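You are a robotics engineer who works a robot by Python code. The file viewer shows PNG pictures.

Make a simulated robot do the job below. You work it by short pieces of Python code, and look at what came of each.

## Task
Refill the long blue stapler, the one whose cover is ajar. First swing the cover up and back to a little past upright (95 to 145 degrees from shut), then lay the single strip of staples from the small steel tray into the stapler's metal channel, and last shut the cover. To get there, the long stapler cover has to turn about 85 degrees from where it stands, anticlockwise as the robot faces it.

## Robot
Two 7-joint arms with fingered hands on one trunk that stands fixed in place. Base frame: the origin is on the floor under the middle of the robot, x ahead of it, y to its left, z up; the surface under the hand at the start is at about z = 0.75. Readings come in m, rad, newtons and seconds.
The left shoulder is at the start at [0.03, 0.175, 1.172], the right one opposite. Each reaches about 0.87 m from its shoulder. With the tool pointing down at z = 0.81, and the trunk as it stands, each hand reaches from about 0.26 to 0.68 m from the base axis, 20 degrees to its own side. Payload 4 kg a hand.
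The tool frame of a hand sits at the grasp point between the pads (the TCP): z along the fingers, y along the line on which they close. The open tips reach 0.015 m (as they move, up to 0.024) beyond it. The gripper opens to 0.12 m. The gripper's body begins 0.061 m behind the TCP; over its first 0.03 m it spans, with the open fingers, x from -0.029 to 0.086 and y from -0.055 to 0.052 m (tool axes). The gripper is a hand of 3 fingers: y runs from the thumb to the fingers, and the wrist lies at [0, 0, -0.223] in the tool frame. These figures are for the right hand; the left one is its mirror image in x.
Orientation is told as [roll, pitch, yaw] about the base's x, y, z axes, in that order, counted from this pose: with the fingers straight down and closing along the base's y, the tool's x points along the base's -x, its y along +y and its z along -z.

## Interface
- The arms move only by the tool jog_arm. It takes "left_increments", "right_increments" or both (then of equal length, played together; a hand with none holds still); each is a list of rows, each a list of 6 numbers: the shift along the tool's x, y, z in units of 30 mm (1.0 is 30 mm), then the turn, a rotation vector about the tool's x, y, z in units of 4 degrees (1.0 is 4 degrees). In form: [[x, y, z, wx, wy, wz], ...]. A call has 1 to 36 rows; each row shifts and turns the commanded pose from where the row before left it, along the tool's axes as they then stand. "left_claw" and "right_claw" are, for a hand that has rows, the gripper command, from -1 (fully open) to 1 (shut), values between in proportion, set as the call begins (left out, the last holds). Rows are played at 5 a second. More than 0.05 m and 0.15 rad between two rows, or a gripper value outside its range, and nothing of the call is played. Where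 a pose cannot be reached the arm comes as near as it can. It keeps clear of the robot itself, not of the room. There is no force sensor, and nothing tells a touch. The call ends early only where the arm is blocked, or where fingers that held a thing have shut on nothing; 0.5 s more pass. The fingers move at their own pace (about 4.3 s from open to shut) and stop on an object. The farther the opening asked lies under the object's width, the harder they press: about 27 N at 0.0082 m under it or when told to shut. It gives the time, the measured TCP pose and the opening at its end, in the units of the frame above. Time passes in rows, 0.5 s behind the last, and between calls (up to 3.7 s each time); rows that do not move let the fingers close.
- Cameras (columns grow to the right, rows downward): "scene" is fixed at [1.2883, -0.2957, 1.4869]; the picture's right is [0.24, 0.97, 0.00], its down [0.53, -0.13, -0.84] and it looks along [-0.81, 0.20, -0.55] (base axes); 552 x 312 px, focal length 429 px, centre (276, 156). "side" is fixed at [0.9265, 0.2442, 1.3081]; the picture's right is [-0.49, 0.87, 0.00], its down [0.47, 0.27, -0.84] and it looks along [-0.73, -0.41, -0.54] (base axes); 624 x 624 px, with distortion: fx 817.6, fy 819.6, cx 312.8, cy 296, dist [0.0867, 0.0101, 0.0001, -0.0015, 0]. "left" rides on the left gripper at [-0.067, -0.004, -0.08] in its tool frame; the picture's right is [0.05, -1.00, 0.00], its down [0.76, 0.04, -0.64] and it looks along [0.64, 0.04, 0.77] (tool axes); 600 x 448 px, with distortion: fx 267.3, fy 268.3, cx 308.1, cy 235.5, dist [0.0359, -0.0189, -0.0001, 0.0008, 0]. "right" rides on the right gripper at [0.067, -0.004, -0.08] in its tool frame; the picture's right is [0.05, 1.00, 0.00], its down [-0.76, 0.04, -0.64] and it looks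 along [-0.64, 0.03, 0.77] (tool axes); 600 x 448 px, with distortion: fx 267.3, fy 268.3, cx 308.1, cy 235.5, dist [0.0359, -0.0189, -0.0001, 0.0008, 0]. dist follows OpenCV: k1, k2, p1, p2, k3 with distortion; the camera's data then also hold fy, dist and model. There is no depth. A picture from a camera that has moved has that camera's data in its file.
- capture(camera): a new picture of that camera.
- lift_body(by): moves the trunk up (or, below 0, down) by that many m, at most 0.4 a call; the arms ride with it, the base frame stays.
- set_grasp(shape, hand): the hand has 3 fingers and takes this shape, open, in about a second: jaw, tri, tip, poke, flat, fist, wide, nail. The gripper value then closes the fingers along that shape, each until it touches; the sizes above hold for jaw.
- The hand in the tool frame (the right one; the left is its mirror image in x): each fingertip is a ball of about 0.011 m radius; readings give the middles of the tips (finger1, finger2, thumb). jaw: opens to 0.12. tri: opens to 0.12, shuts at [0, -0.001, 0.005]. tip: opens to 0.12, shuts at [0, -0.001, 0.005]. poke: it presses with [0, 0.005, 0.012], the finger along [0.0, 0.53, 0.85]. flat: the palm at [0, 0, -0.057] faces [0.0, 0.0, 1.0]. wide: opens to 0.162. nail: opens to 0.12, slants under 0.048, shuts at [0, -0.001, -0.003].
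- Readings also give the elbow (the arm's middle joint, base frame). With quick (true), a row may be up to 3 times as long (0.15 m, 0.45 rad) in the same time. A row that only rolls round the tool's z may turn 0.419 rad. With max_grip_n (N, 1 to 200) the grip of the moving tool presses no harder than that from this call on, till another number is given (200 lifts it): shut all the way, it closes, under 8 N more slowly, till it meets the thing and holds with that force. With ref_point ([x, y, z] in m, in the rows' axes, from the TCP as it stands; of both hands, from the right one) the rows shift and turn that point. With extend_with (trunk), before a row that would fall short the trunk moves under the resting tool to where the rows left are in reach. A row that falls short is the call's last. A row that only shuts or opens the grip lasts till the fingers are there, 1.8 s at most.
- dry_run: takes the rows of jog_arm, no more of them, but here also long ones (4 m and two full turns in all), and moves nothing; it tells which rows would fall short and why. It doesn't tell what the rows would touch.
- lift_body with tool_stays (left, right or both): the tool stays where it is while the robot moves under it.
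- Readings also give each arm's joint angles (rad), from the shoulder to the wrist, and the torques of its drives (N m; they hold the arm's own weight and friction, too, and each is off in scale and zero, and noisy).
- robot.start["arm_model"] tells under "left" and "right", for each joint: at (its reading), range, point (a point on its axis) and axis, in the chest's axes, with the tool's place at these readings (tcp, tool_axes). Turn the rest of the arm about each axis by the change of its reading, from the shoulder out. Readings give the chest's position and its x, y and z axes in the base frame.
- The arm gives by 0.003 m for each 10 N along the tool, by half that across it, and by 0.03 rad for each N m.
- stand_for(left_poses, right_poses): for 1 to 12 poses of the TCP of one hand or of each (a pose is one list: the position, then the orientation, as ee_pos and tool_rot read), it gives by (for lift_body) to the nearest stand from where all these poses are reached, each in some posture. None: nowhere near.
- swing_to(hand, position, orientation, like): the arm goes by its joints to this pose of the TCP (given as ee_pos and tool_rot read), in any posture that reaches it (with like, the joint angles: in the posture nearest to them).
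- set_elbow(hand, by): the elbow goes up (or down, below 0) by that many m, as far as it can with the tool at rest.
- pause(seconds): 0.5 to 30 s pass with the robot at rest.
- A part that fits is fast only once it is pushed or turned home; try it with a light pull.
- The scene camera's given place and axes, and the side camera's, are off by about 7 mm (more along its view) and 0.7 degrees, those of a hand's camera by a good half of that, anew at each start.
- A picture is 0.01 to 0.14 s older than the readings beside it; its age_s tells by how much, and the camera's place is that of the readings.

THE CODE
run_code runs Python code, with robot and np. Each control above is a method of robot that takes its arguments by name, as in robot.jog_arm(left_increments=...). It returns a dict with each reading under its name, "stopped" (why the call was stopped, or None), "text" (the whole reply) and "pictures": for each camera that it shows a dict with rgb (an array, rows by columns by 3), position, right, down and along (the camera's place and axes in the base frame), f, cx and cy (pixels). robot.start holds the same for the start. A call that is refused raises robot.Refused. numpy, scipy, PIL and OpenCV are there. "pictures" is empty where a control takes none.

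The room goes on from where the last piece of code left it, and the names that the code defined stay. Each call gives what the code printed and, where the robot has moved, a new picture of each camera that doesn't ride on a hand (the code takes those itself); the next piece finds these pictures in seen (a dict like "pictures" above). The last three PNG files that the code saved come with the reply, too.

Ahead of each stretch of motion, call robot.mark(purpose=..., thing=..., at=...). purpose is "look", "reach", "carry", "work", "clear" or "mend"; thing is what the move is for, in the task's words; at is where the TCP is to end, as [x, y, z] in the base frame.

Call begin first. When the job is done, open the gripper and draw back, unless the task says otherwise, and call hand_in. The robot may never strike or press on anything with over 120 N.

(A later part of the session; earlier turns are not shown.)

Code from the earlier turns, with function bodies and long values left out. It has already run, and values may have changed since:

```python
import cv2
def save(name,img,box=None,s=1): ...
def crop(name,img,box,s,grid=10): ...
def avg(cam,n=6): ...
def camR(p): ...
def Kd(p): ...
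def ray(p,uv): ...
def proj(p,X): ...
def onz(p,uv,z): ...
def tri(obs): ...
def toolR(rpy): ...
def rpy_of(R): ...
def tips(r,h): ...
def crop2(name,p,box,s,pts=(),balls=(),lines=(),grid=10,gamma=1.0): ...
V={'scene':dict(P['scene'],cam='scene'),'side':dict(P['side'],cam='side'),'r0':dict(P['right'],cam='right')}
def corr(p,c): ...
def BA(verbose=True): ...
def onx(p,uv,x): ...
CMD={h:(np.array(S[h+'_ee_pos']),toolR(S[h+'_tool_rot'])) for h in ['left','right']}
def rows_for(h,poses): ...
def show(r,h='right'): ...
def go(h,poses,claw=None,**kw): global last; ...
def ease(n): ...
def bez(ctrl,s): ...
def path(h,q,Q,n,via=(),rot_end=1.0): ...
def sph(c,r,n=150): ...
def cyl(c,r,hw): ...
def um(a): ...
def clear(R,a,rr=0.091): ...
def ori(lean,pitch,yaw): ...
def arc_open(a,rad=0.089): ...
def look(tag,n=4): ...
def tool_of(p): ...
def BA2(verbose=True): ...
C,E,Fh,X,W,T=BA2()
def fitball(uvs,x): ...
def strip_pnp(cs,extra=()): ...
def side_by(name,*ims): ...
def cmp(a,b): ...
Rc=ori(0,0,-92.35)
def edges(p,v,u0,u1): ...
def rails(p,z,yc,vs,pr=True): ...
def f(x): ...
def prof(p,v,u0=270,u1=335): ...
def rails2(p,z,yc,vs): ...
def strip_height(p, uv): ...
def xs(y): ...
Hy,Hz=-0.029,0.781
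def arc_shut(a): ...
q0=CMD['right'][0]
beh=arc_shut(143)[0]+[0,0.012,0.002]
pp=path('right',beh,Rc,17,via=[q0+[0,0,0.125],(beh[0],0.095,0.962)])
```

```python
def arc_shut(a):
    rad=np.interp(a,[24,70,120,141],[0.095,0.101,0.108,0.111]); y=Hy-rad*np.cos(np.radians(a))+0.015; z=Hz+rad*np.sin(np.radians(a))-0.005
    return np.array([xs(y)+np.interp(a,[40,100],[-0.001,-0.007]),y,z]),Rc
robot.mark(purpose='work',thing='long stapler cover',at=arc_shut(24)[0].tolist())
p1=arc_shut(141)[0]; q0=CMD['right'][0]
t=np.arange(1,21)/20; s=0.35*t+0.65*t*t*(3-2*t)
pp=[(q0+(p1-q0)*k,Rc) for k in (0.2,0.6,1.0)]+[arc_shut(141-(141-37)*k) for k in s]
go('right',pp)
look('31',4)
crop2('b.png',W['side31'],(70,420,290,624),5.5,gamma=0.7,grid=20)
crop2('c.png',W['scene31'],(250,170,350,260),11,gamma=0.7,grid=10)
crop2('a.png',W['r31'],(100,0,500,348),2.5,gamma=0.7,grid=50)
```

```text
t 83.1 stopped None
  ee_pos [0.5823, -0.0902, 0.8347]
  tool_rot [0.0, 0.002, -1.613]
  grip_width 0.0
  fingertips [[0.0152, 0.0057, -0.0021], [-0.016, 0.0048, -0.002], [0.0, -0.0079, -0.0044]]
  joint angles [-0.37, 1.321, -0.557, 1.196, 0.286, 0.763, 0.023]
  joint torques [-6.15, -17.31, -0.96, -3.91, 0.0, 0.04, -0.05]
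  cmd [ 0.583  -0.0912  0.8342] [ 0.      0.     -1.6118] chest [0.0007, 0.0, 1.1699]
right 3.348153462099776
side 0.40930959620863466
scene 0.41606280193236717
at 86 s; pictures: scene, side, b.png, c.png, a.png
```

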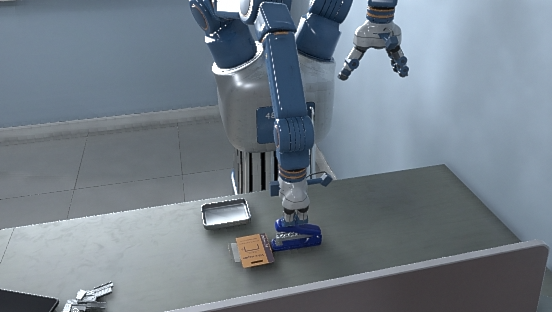

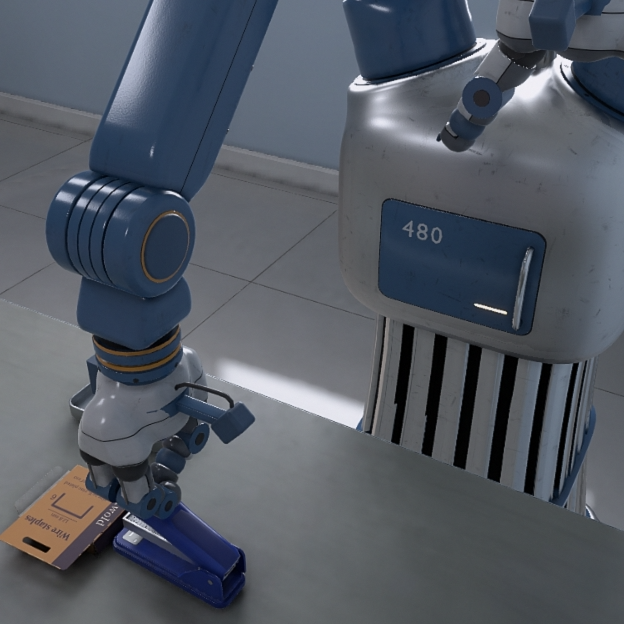

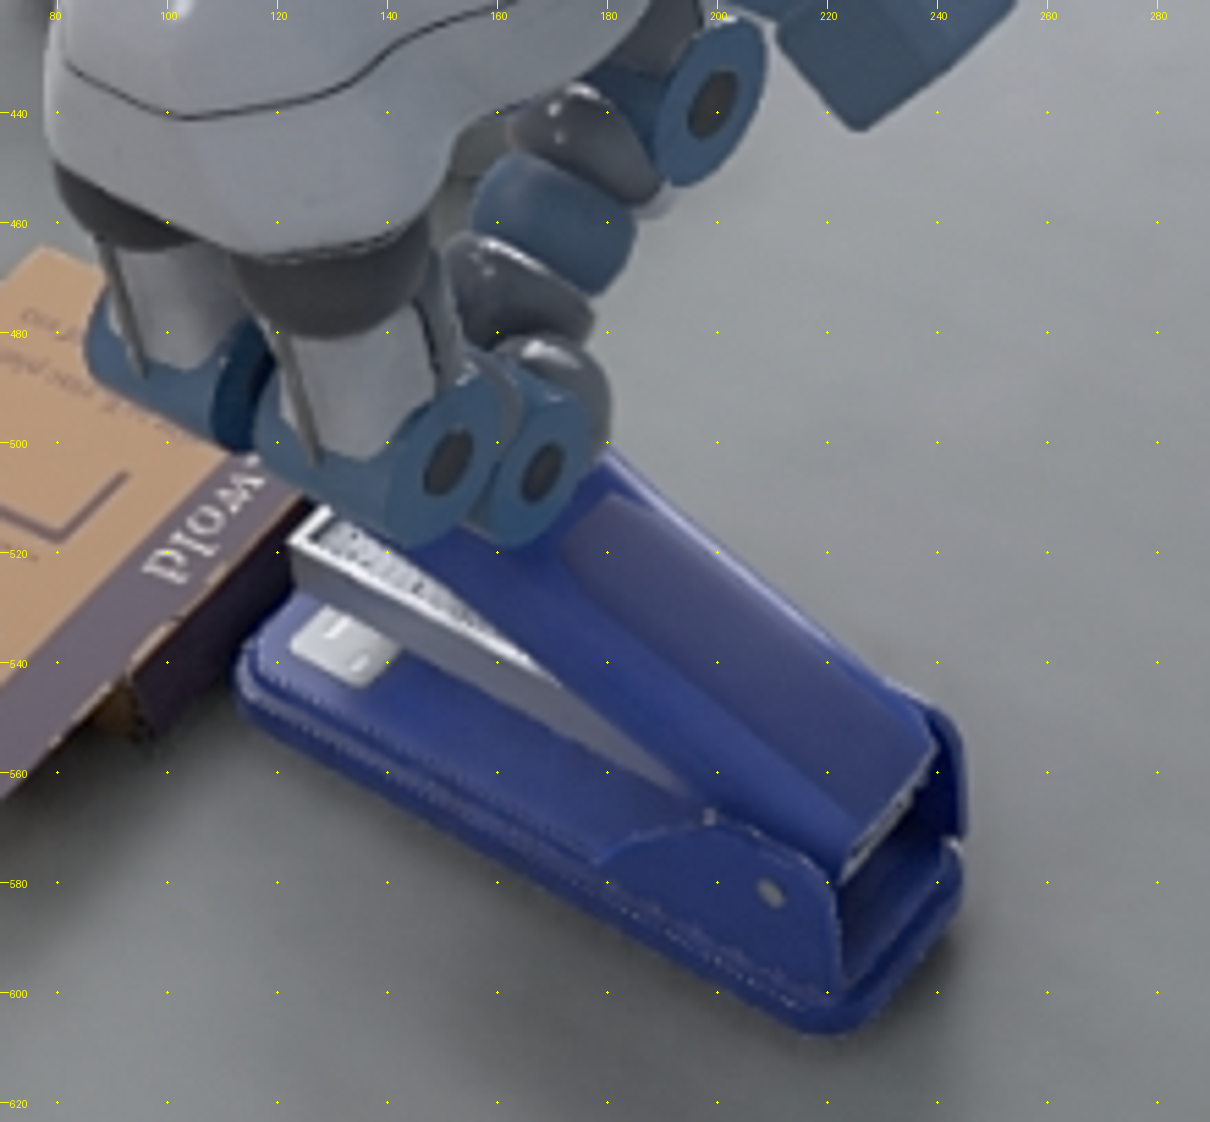

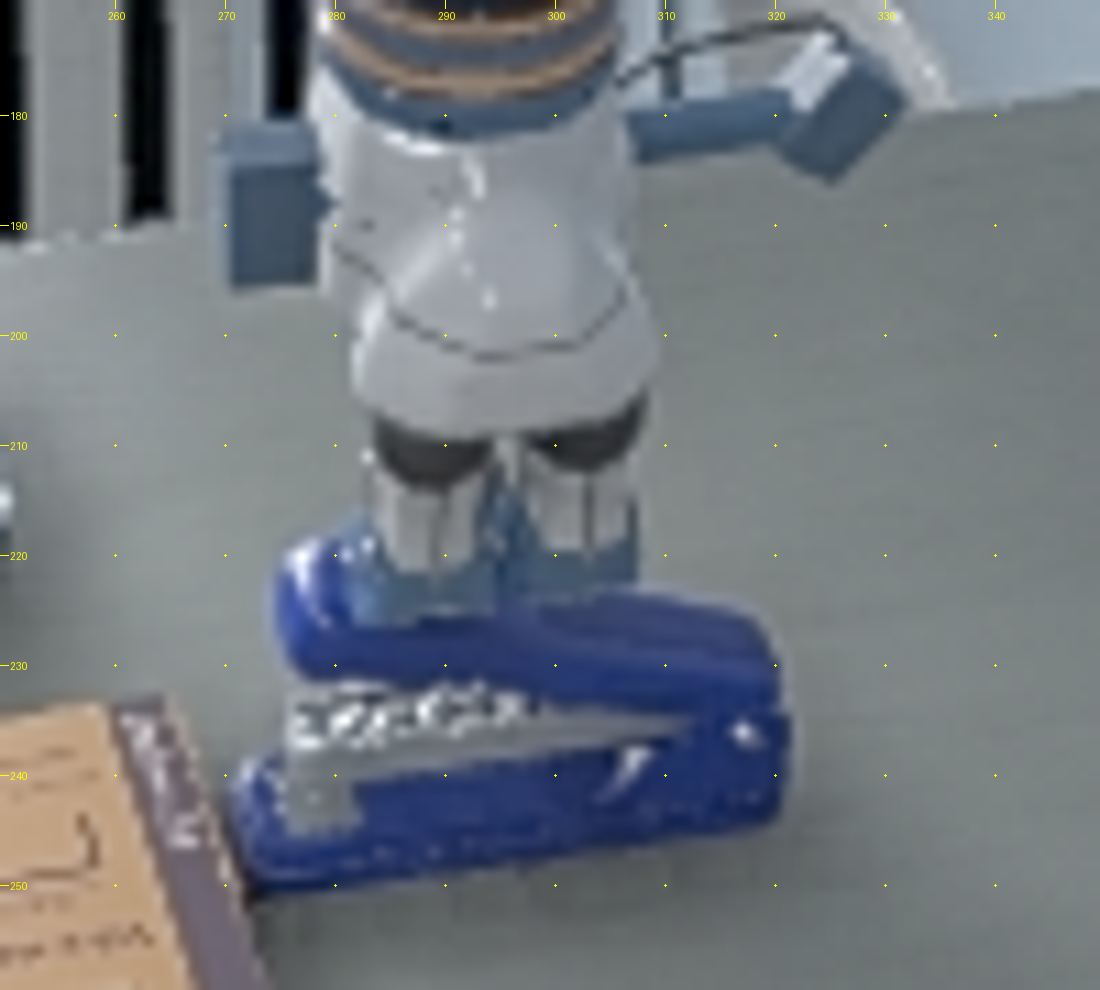

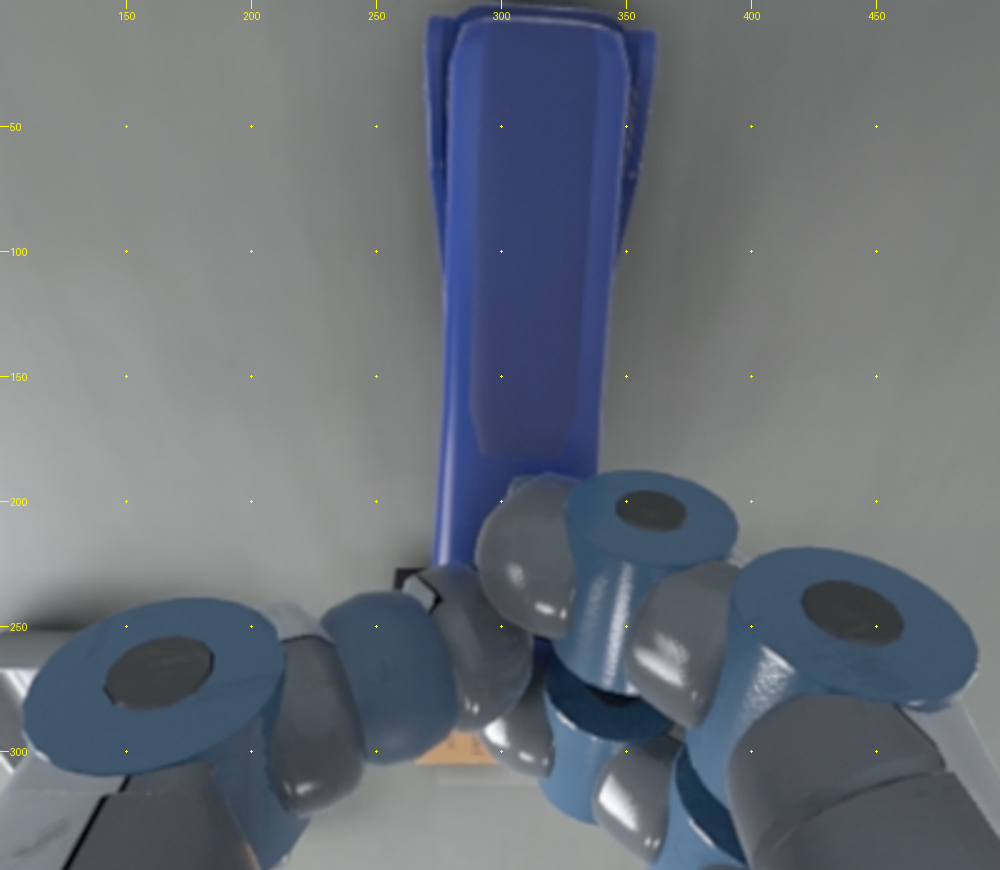

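```python
def cov_ang(uv,dx=-0.005):
    P_=onx(W['side'],uv,0.5855+dx); d=P_-[0,-0.0289,0.7824]; return np.degrees(np.arctan2(d[2],-d[1])),np.hypot(d[1],d[2])
print(cov_ang((194,504)),cov_ang((180.5,509)))
go('right',[arc_shut(37-(37-23.5)*k) for k in ease(7)])
look('32',4)
crop2('b.png',W['side32'],(90,470,270,624),7,gamma=0.7,grid=10)
crop2('c.png',W['scene32'],(250,190,350,260),11,gamma=0.7,grid=10)
crop2('a.png',W['r32'],(100,0,500,348),2.5,gamma=0.7,grid=50)
```

```text
(np.float64(58.409678916394164), np.float64(0.055149484152396365)) (np.float64(38.3639281200886), np.float64(0.05501766139493653))
t 89.5 stopped None
  ee_pos [0.582, -0.1015, 0.8139]
  tool_rot [0.0, 0.002, -1.613]
  grip_width 0.0
  fingertips [[0.0152, 0.0057, -0.0021], [-0.016, 0.0048, -0.002], [0.0, -0.0079, -0.0044]]
  joint angles [-0.335, 1.353, -0.548, 1.182, 0.286, 0.735, 0.007]
  joint torques [-6.05, -16.78, -1.08, -4.29, -0.01, 0.01, 0.02]
  cmd [ 0.5825 -0.1011  0.8139] [ 0.      0.     -1.6118] chest [0.0007, -0.0001, 1.1699]
right 2.470013252748948
side 0.40685352975016437
scene 0.4136454075312771
at 92 s; pictures: scene, side, b.png, c.png, a.png
```

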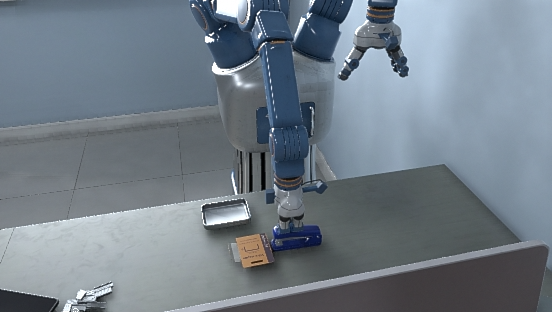

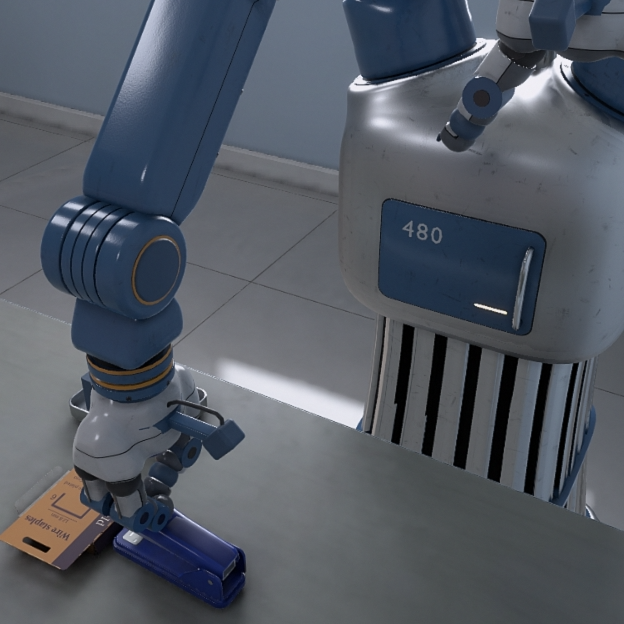

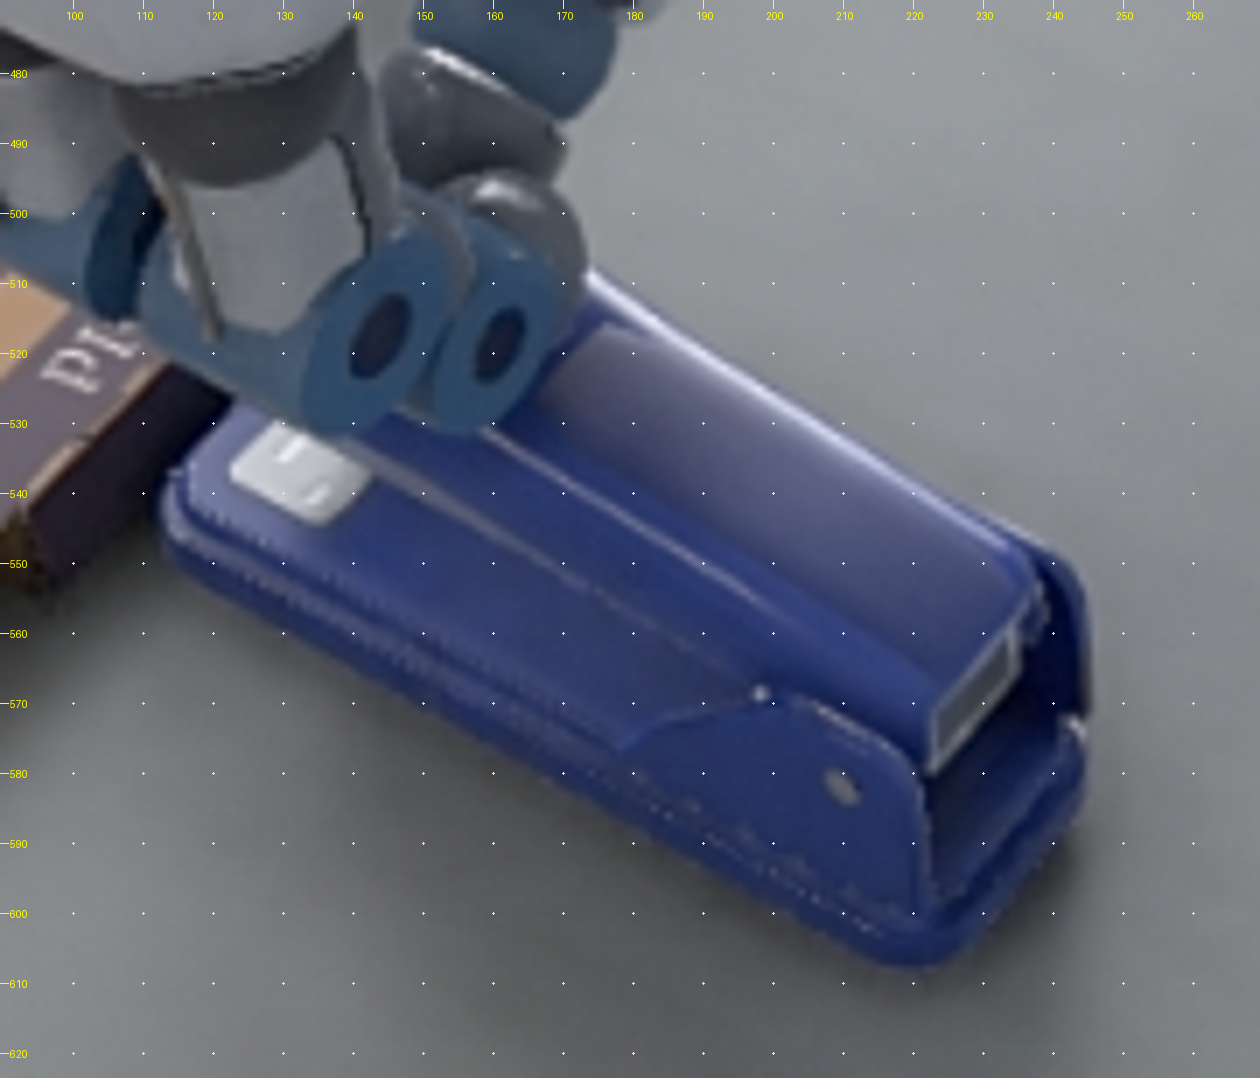

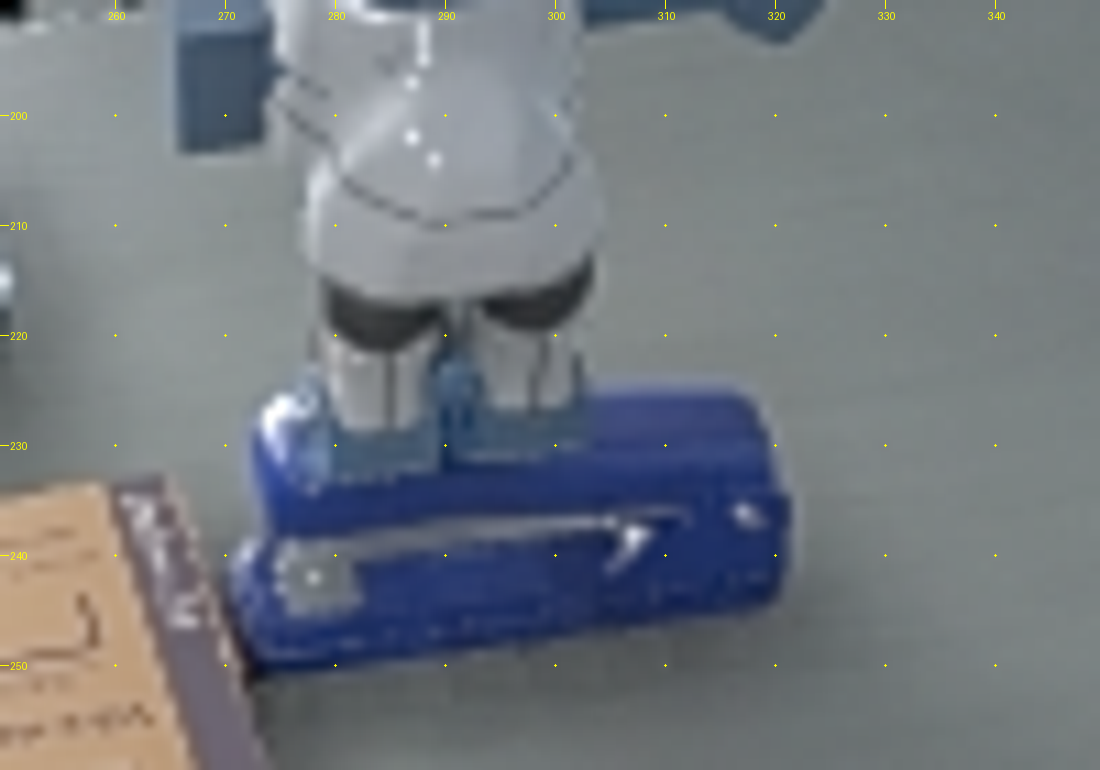

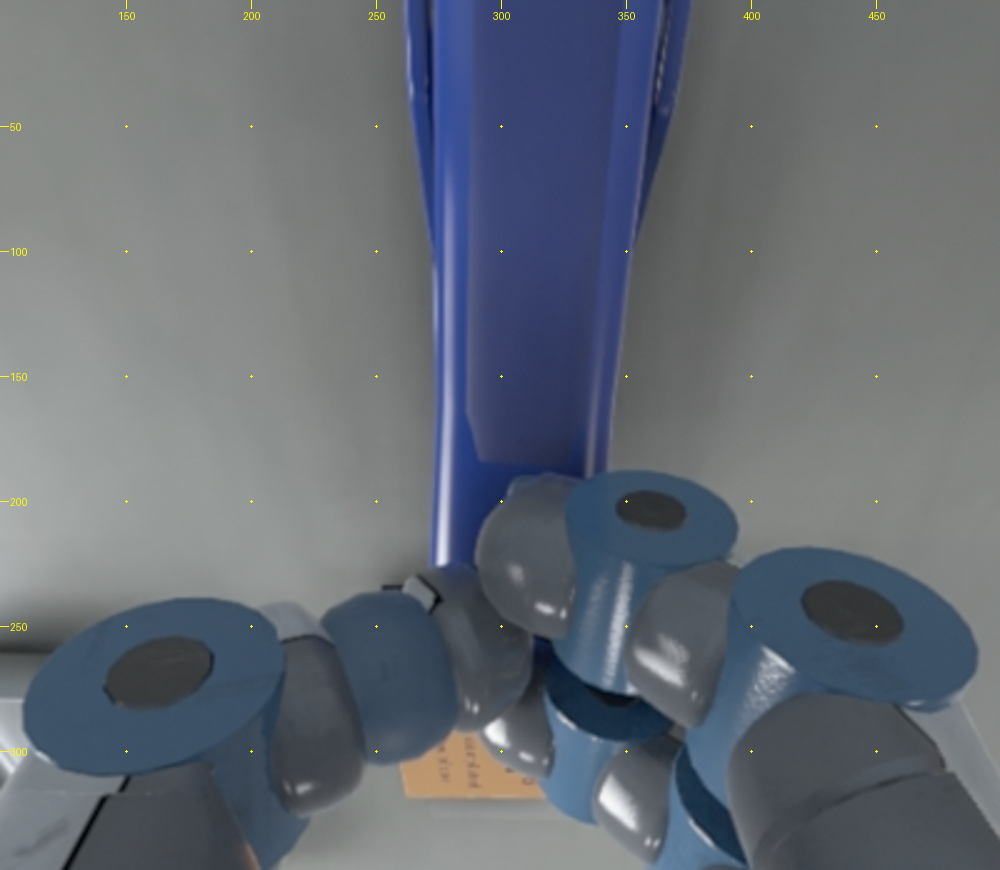

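```python
print(cov_ang((176,515.3)))
q0=CMD['right'][0].copy(); q=q0+[0,-0.0012,-0.005]
robot.mark(purpose='work',thing='long stapler cover',at=q.tolist())
go('right',path('right',q,Rc,4))
look('33',4)
side_by('b.png',*[crop2('b.png',W[k],(110,490,250,610),6,gamma=0.7,grid=10) for k in ('side32','side33')])
crop2('c.png',W['scene33'],(250,190,350,260),11,gamma=0.7,grid=10)
```

```text
(np.float64(26.548247414953224), np.float64(0.054303415778375795))
t 93.7 stopped None
  ee_pos [0.5814, -0.1026, 0.8106]
  tool_rot [0.0, 0.0, -1.613]
  grip_width 0.0
  fingertips [[0.0152, 0.0057, -0.0021], [-0.0152, 0.0052, -0.0034], [0.0, -0.0079, -0.0044]]
  joint angles [-0.33, 1.36, -0.546, 1.176, 0.286, 0.73, 0.005]
  joint torques [-5.6, -16.06, -0.88, -3.81, -0.01, 0.1, -0.02]
  cmd [ 0.5825 -0.1023  0.8089] [ 0.      0.     -1.6118] chest [0.0005, -0.0001, 1.1699]
right 3.447993991887671
side 0.40251025572539995
scene 0.4185237442710269
at 97 s; pictures: scene, side, b.png, c.png
```

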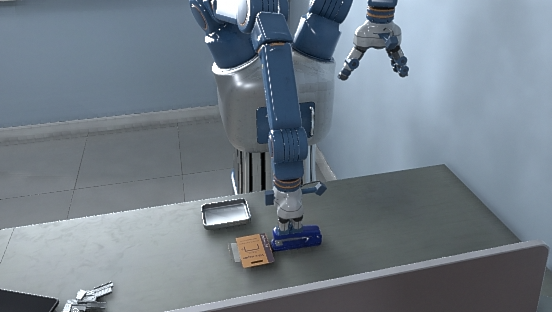

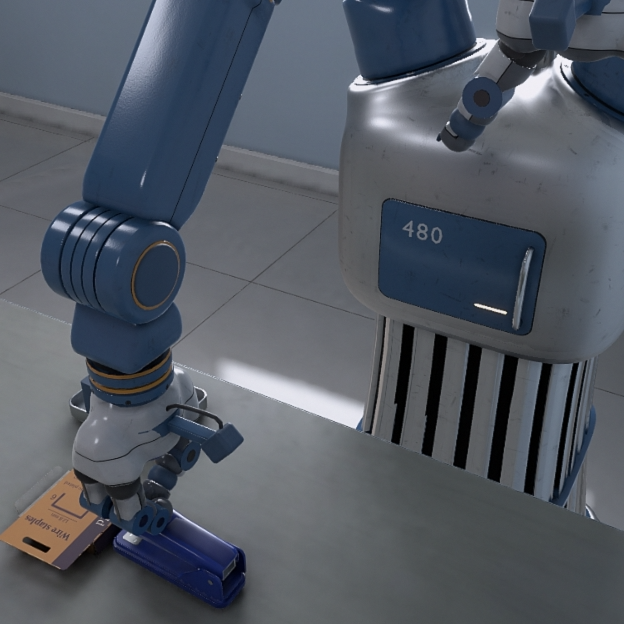

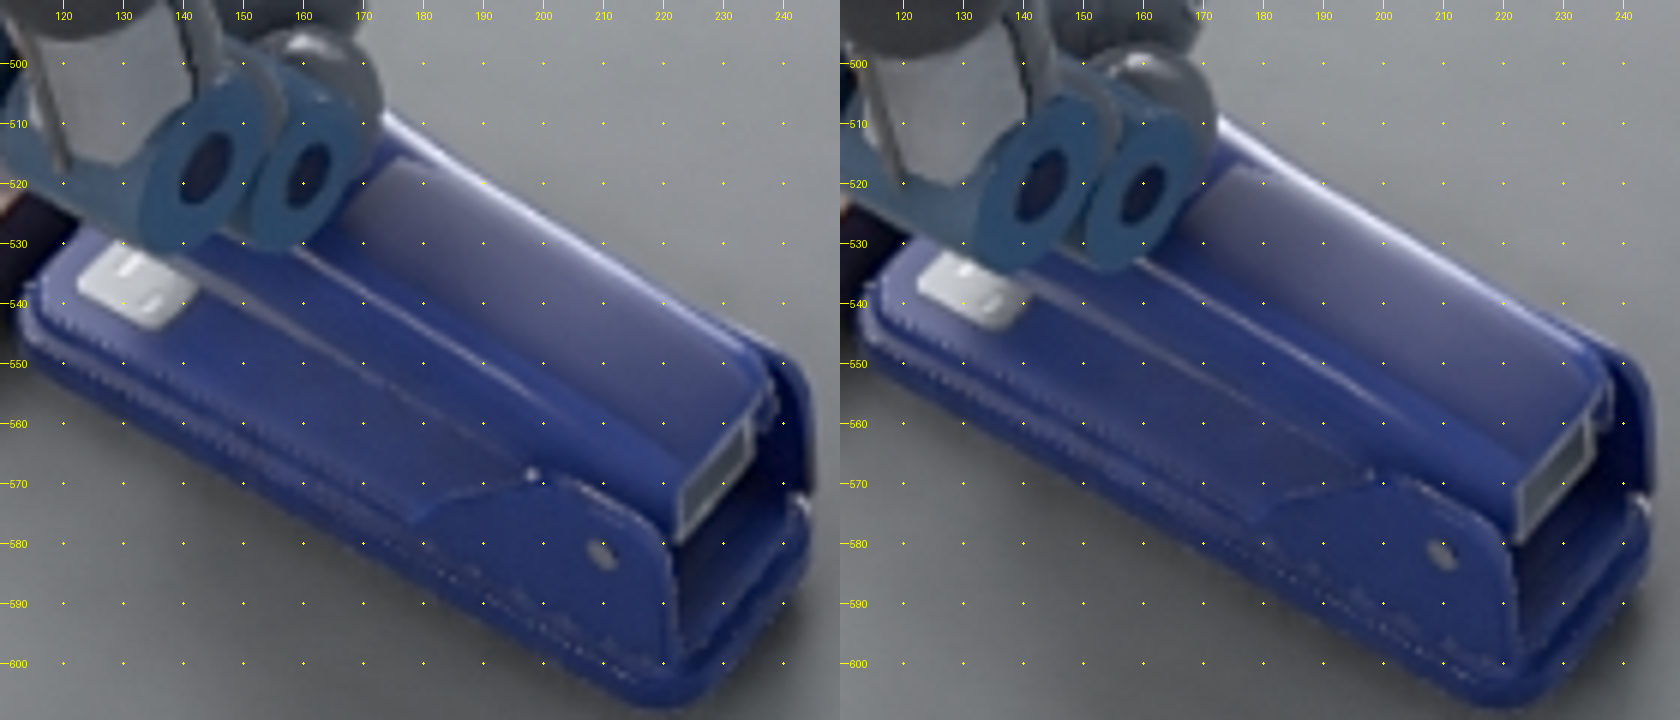

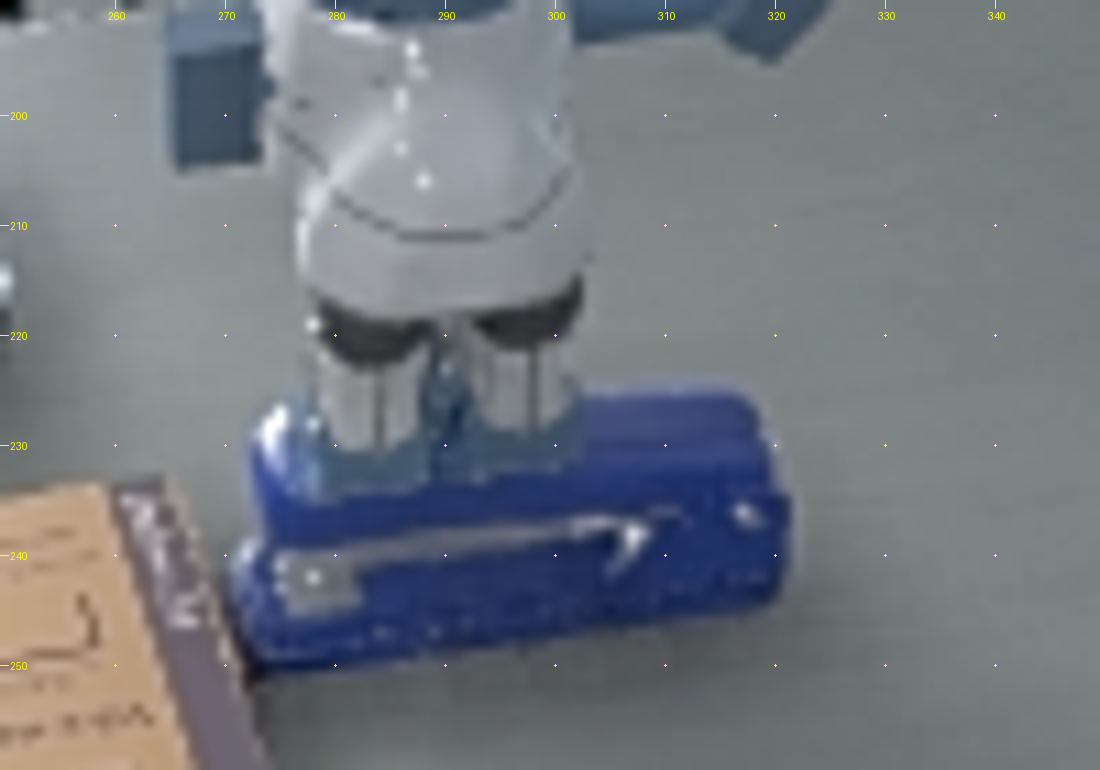

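```python
def colprof(k,u,v0,v1):
    im=np.asarray(V['side'+k]['rgb'],np.float32)[:,:,0]
    du=np.arange(-3,4); vs=np.arange(v0,v1,0.5)
    return vs,np.mean([cv2.remap(im,np.full((len(vs),1),u+d,np.float32),(vs+0.55*d).astype(np.float32)[:,None],cv2.INTER_LINEAR)[:,0] for d in du],axis=0)
for k in ('30','31','32','33'):
    vs,g=colprof(k,150,533,546); print(k,' '.join('%3d'%x for x in g))
side_by('b.png',*[crop2('b.png',W['side'+k],(120,520,170,560),12,gamma=0.6,grid=10) for k in ('31','32','33')])
```

```text
30 134  91  69  62  64  65  65  64  63  63  62  62  63  63  61  55  44  30  22  20  19  20  20  20  20  21
31 111  81  65  62  63  64  64  63  63  62  62  62  62  62  60  54  43  30  21  19  18  19  20  20  20  20
32  15  15  16  16  18  19  21  23  26  33  42  49  53  54  53  48  38  28  21  19  19  20  20  20  20  21
33  34  28  21  16  15  15  16  17  18  20  21  24  28  34  40  43  44  42  38  31  24  20  18  18  18  18
at 97 s; pictures: b.png
```

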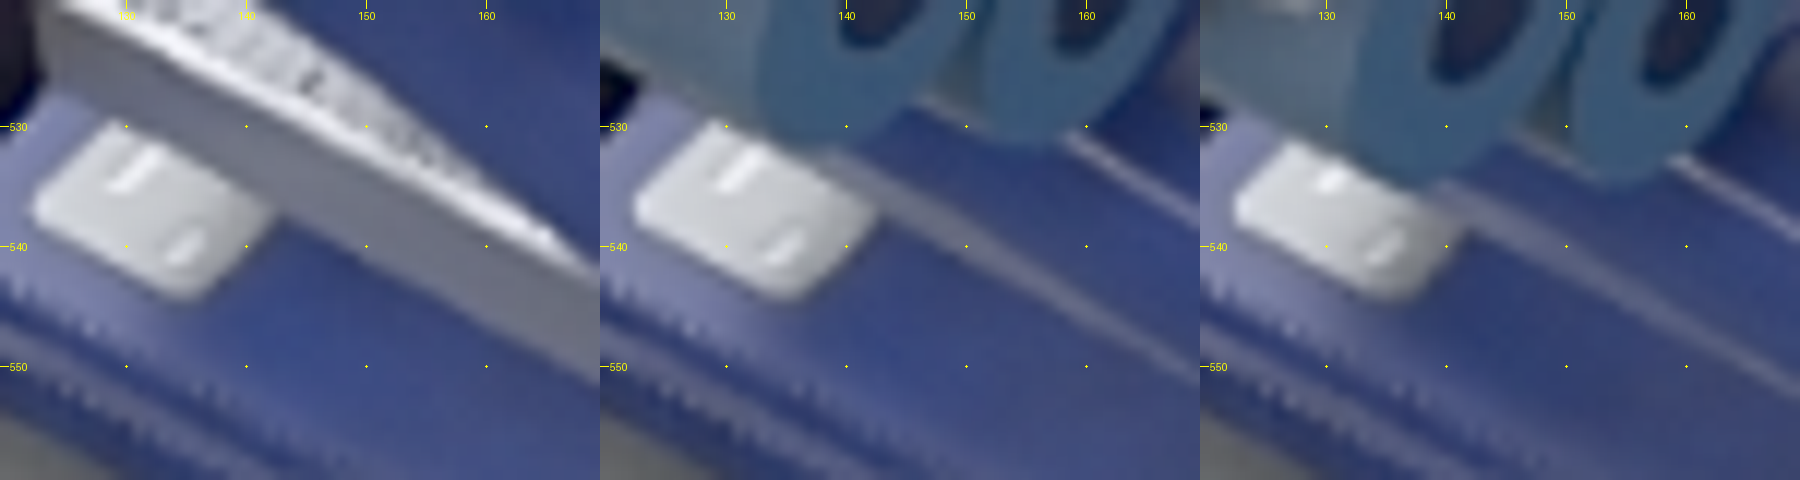

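```python
crop2('a.png',W['side29'],(205,505,315,595),12,gamma=0.55,grid=10)
crop2('b.png',W['side32'],(130,500,245,590),11,gamma=0.55,grid=10)
crop2('c.png',W['r3'],(105,125,295,285),7,gamma=0.7,grid=10)
```

```text
at 97 s; pictures: a.png, b.png, c.png
```

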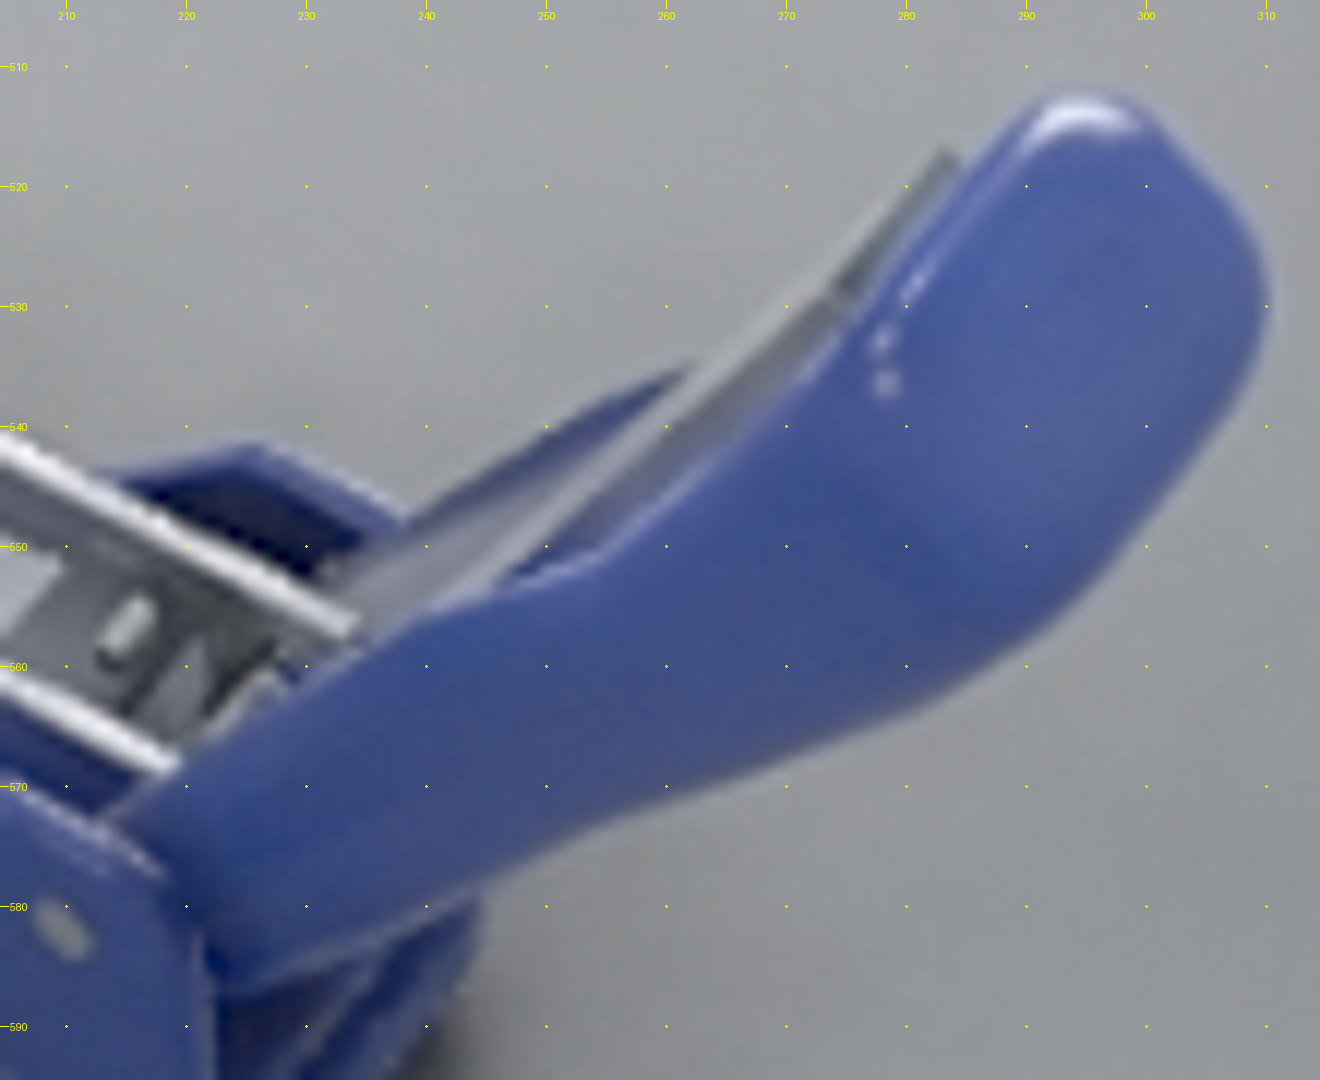

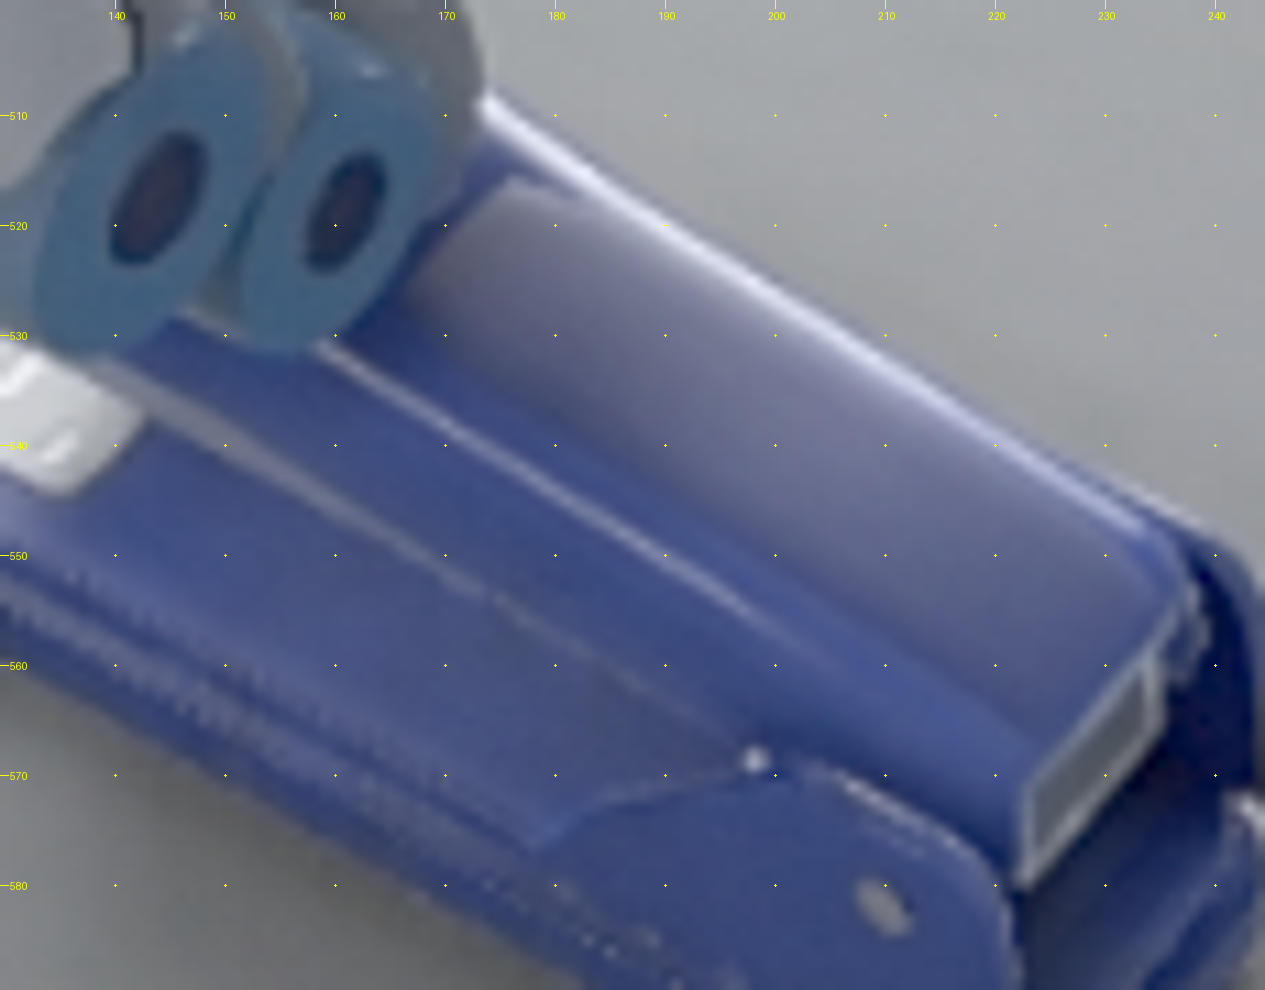

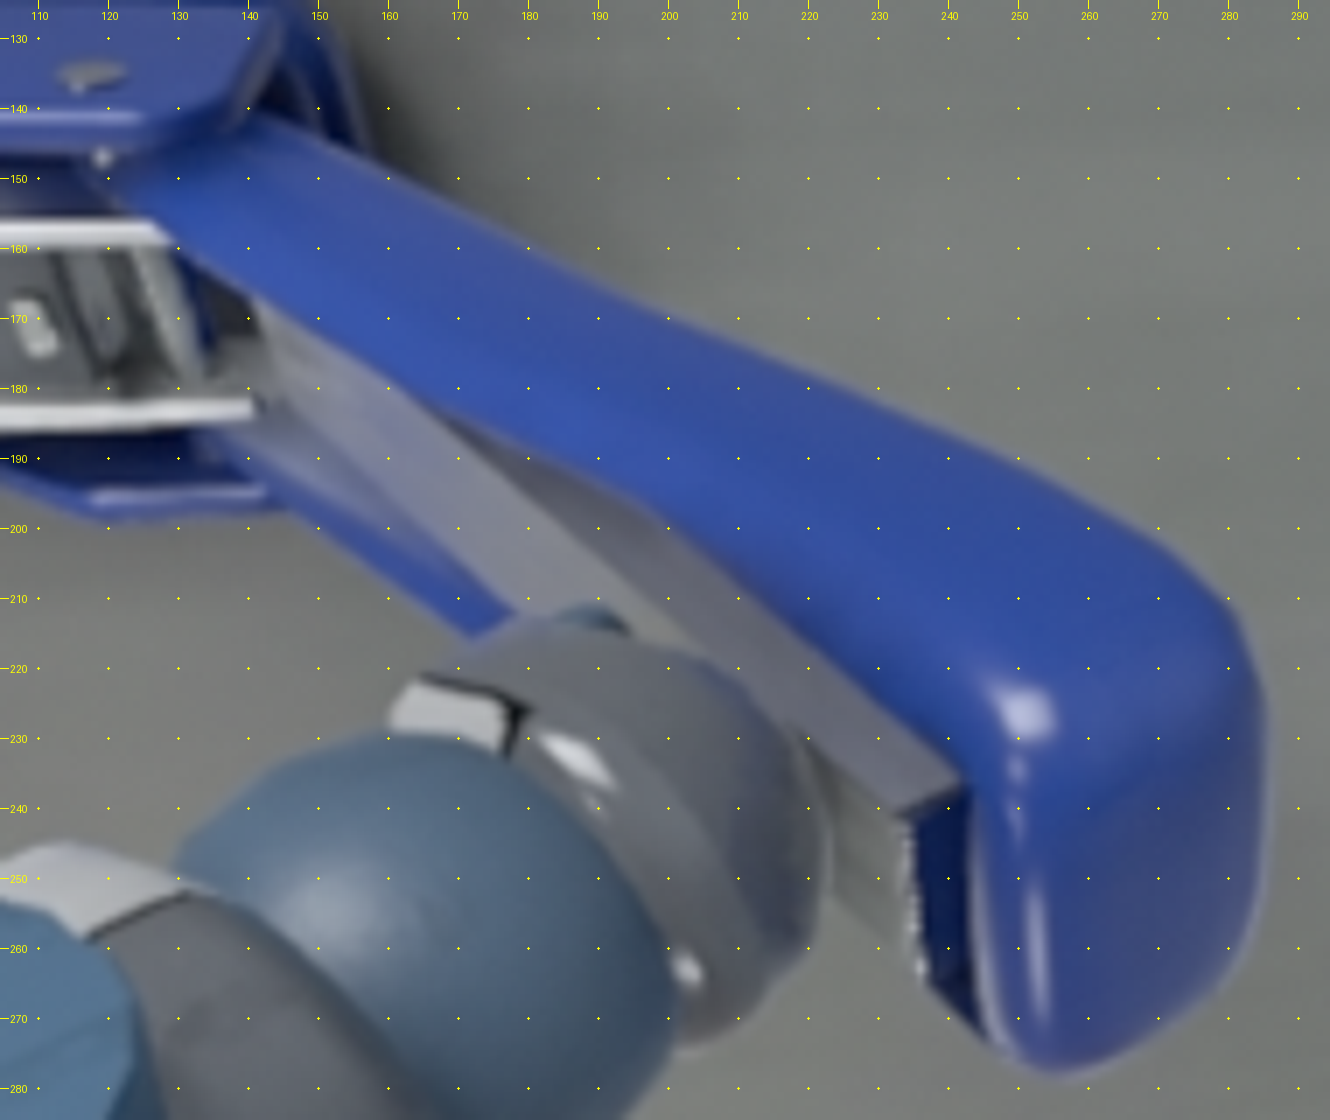

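```python
n_=np.array([1,-0.042,0]); n_/=np.linalg.norm(n_); f_=np.array([-0.042,-1,0]); f_/=np.linalg.norm(f_); H_=np.array([0.5870,-0.0289,0.7824])
def loc(p,uv,off):
    o,d=ray(p,uv); Q=o+d*((H_+off*n_-o)@n_)/(d@n_)-H_; return np.array([Q@f_,Q[2]])*1000
pol=lambda q:(round(float(np.hypot(*q)),1),round(float(np.degrees(np.arctan2(q[1],q[0]))),1))
a=[loc(W['side'],uv,0.0057) for uv in [(245.5,553.3),(273.5,529)]]; print('arm open',a,pol(a[1]-a[0]),pol(a[1]),pol(loc(W['side'],(283,516.5),-0.0057)))
b=[loc(W['r3'],uv,-0.0057) for uv in [(165,183),(232.3,241.5)]]; print('arm open r3',b,pol(b[1]-b[0]),pol(b[1]))
print('arm rear shut',loc(W['side'],(222.3,580.3),0.0057),loc(W['side'],(235,566),-0.0057))
for off in (0.0115,0.013):
    print('open',[pol(loc(W['side'],uv,off)) for uv in [(238,556.5),(246,553),(254,550.5),(263,543),(272,535)]])
    print('open r3',[pol(loc(W['r3'],uv,-off)) for uv in [(165,182.5),(180,189.5),(198,197.5),(220,216),(243,235.5)]])
    print('shut',[pol(loc(W['side'],uv,off)) for uv in [(190,563),(175,552.8),(160,543.5),(150,537.6),(140,532.5)]])
```

```text
arm open [array([-27.3623,  37.3574]), array([-53.4985,  78.3358])] (48.6, 122.5) (94.9, 124.3) (96.8, 123.9)
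arm open r3 [array([-23.6199,  31.5816]), array([-52.1055,  79.1133])] (55.4, 120.9) (94.7, 123.4)
arm rear shut [-2.851  -8.4376] [-7.0812 -1.2435]
open [(45.6, 123.0), (56.9, 124.8), (67.1, 126.5), (82.3, 125.8), (97.4, 125.2)]
open r3 [(49.5, 121.9), (58.6, 123.9), (68.8, 125.6), (85.3, 124.6), (100.3, 123.9)]
shut [(23.8, 1.6), (38.8, 4.7), (54.1, 4.9), (64.5, 4.7), (75.0, 3.7)]
open [(48.2, 122.7), (59.4, 124.5), (69.5, 126.2), (84.7, 125.6), (99.8, 125.1)]
open r3 [(52.3, 120.8), (61.1, 122.9), (71.0, 124.7), (87.2, 123.9), (101.8, 123.3)]
shut [(22.5, 8.0), (37.5, 8.6), (52.8, 7.7), (63.1, 7.0), (73.5, 5.7)]
at 97 s; pictures: none, as the robot has not moved
```

```python
q0=CMD['right'][0].copy(); q=q0+[0,-0.0006,-0.0045]
robot.mark(purpose='work',thing='long stapler cover',at=q.tolist())
go('right',path('right',q,Rc,4))
look('34',4)
for k in ('31','32','33','34'):
    vs,g=colprof(k,150,535,549); print(k,' '.join('%3d'%x for x in g))
side_by('b.png',*[crop2('b.png',W['side'+k],(120,520,170,560),12,gamma=0.6,grid=10) for k in ('32','33','34')])
crop2('c.png',W['scene34'],(250,190,350,260),11,gamma=0.7,grid=10)
```

```text
t 97.9 stopped None
  ee_pos [0.5828, -0.1041, 0.8064]
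  tool_rot [0.0, 0.0, -1.615]
  grip_width 0.0
  fingertips [[0.0152, 0.0057, -0.0021], [-0.0152, 0.0052, -0.0034], [0.0, -0.0079, -0.0044]]
  joint angles [-0.325, 1.372, -0.545, 1.164, 0.286, 0.73, 0.007]
  joint torques [-5.37, -15.66, -0.43, -3.88, 0.08, -0.04, -0.05]
  cmd [ 0.5825 -0.1029  0.8044] [ 0.      0.     -1.6118] chest [0.0004, -0.0001, 1.1699]
right 2.035740221308256
side 0.3986528017477537
scene 0.40907287408646104
31  63  64  64  63  63  62  62  62  62  62  60  54  43  30  21  19  18  19  20  20  20  20  21  21  22  22  22  23
32  18  19  21  23  26  33  42  49  53  54  53  48  38  28  21  19  19  20  20  20  20  21  21  21  22  22  22  22
33  15  15  16  17  18  20  21  24  28  34  40  43  44  42  38  31  24  20  18  18  18  18  18  18  18  17  17  17
34  23  25  29  31  29  24  20  17  17  18  19  23  29  36  41  43  44  42  36  26  17  11   9   9   9  10  10  10
at 98 s; pictures: scene, side, b.png, c.png
```

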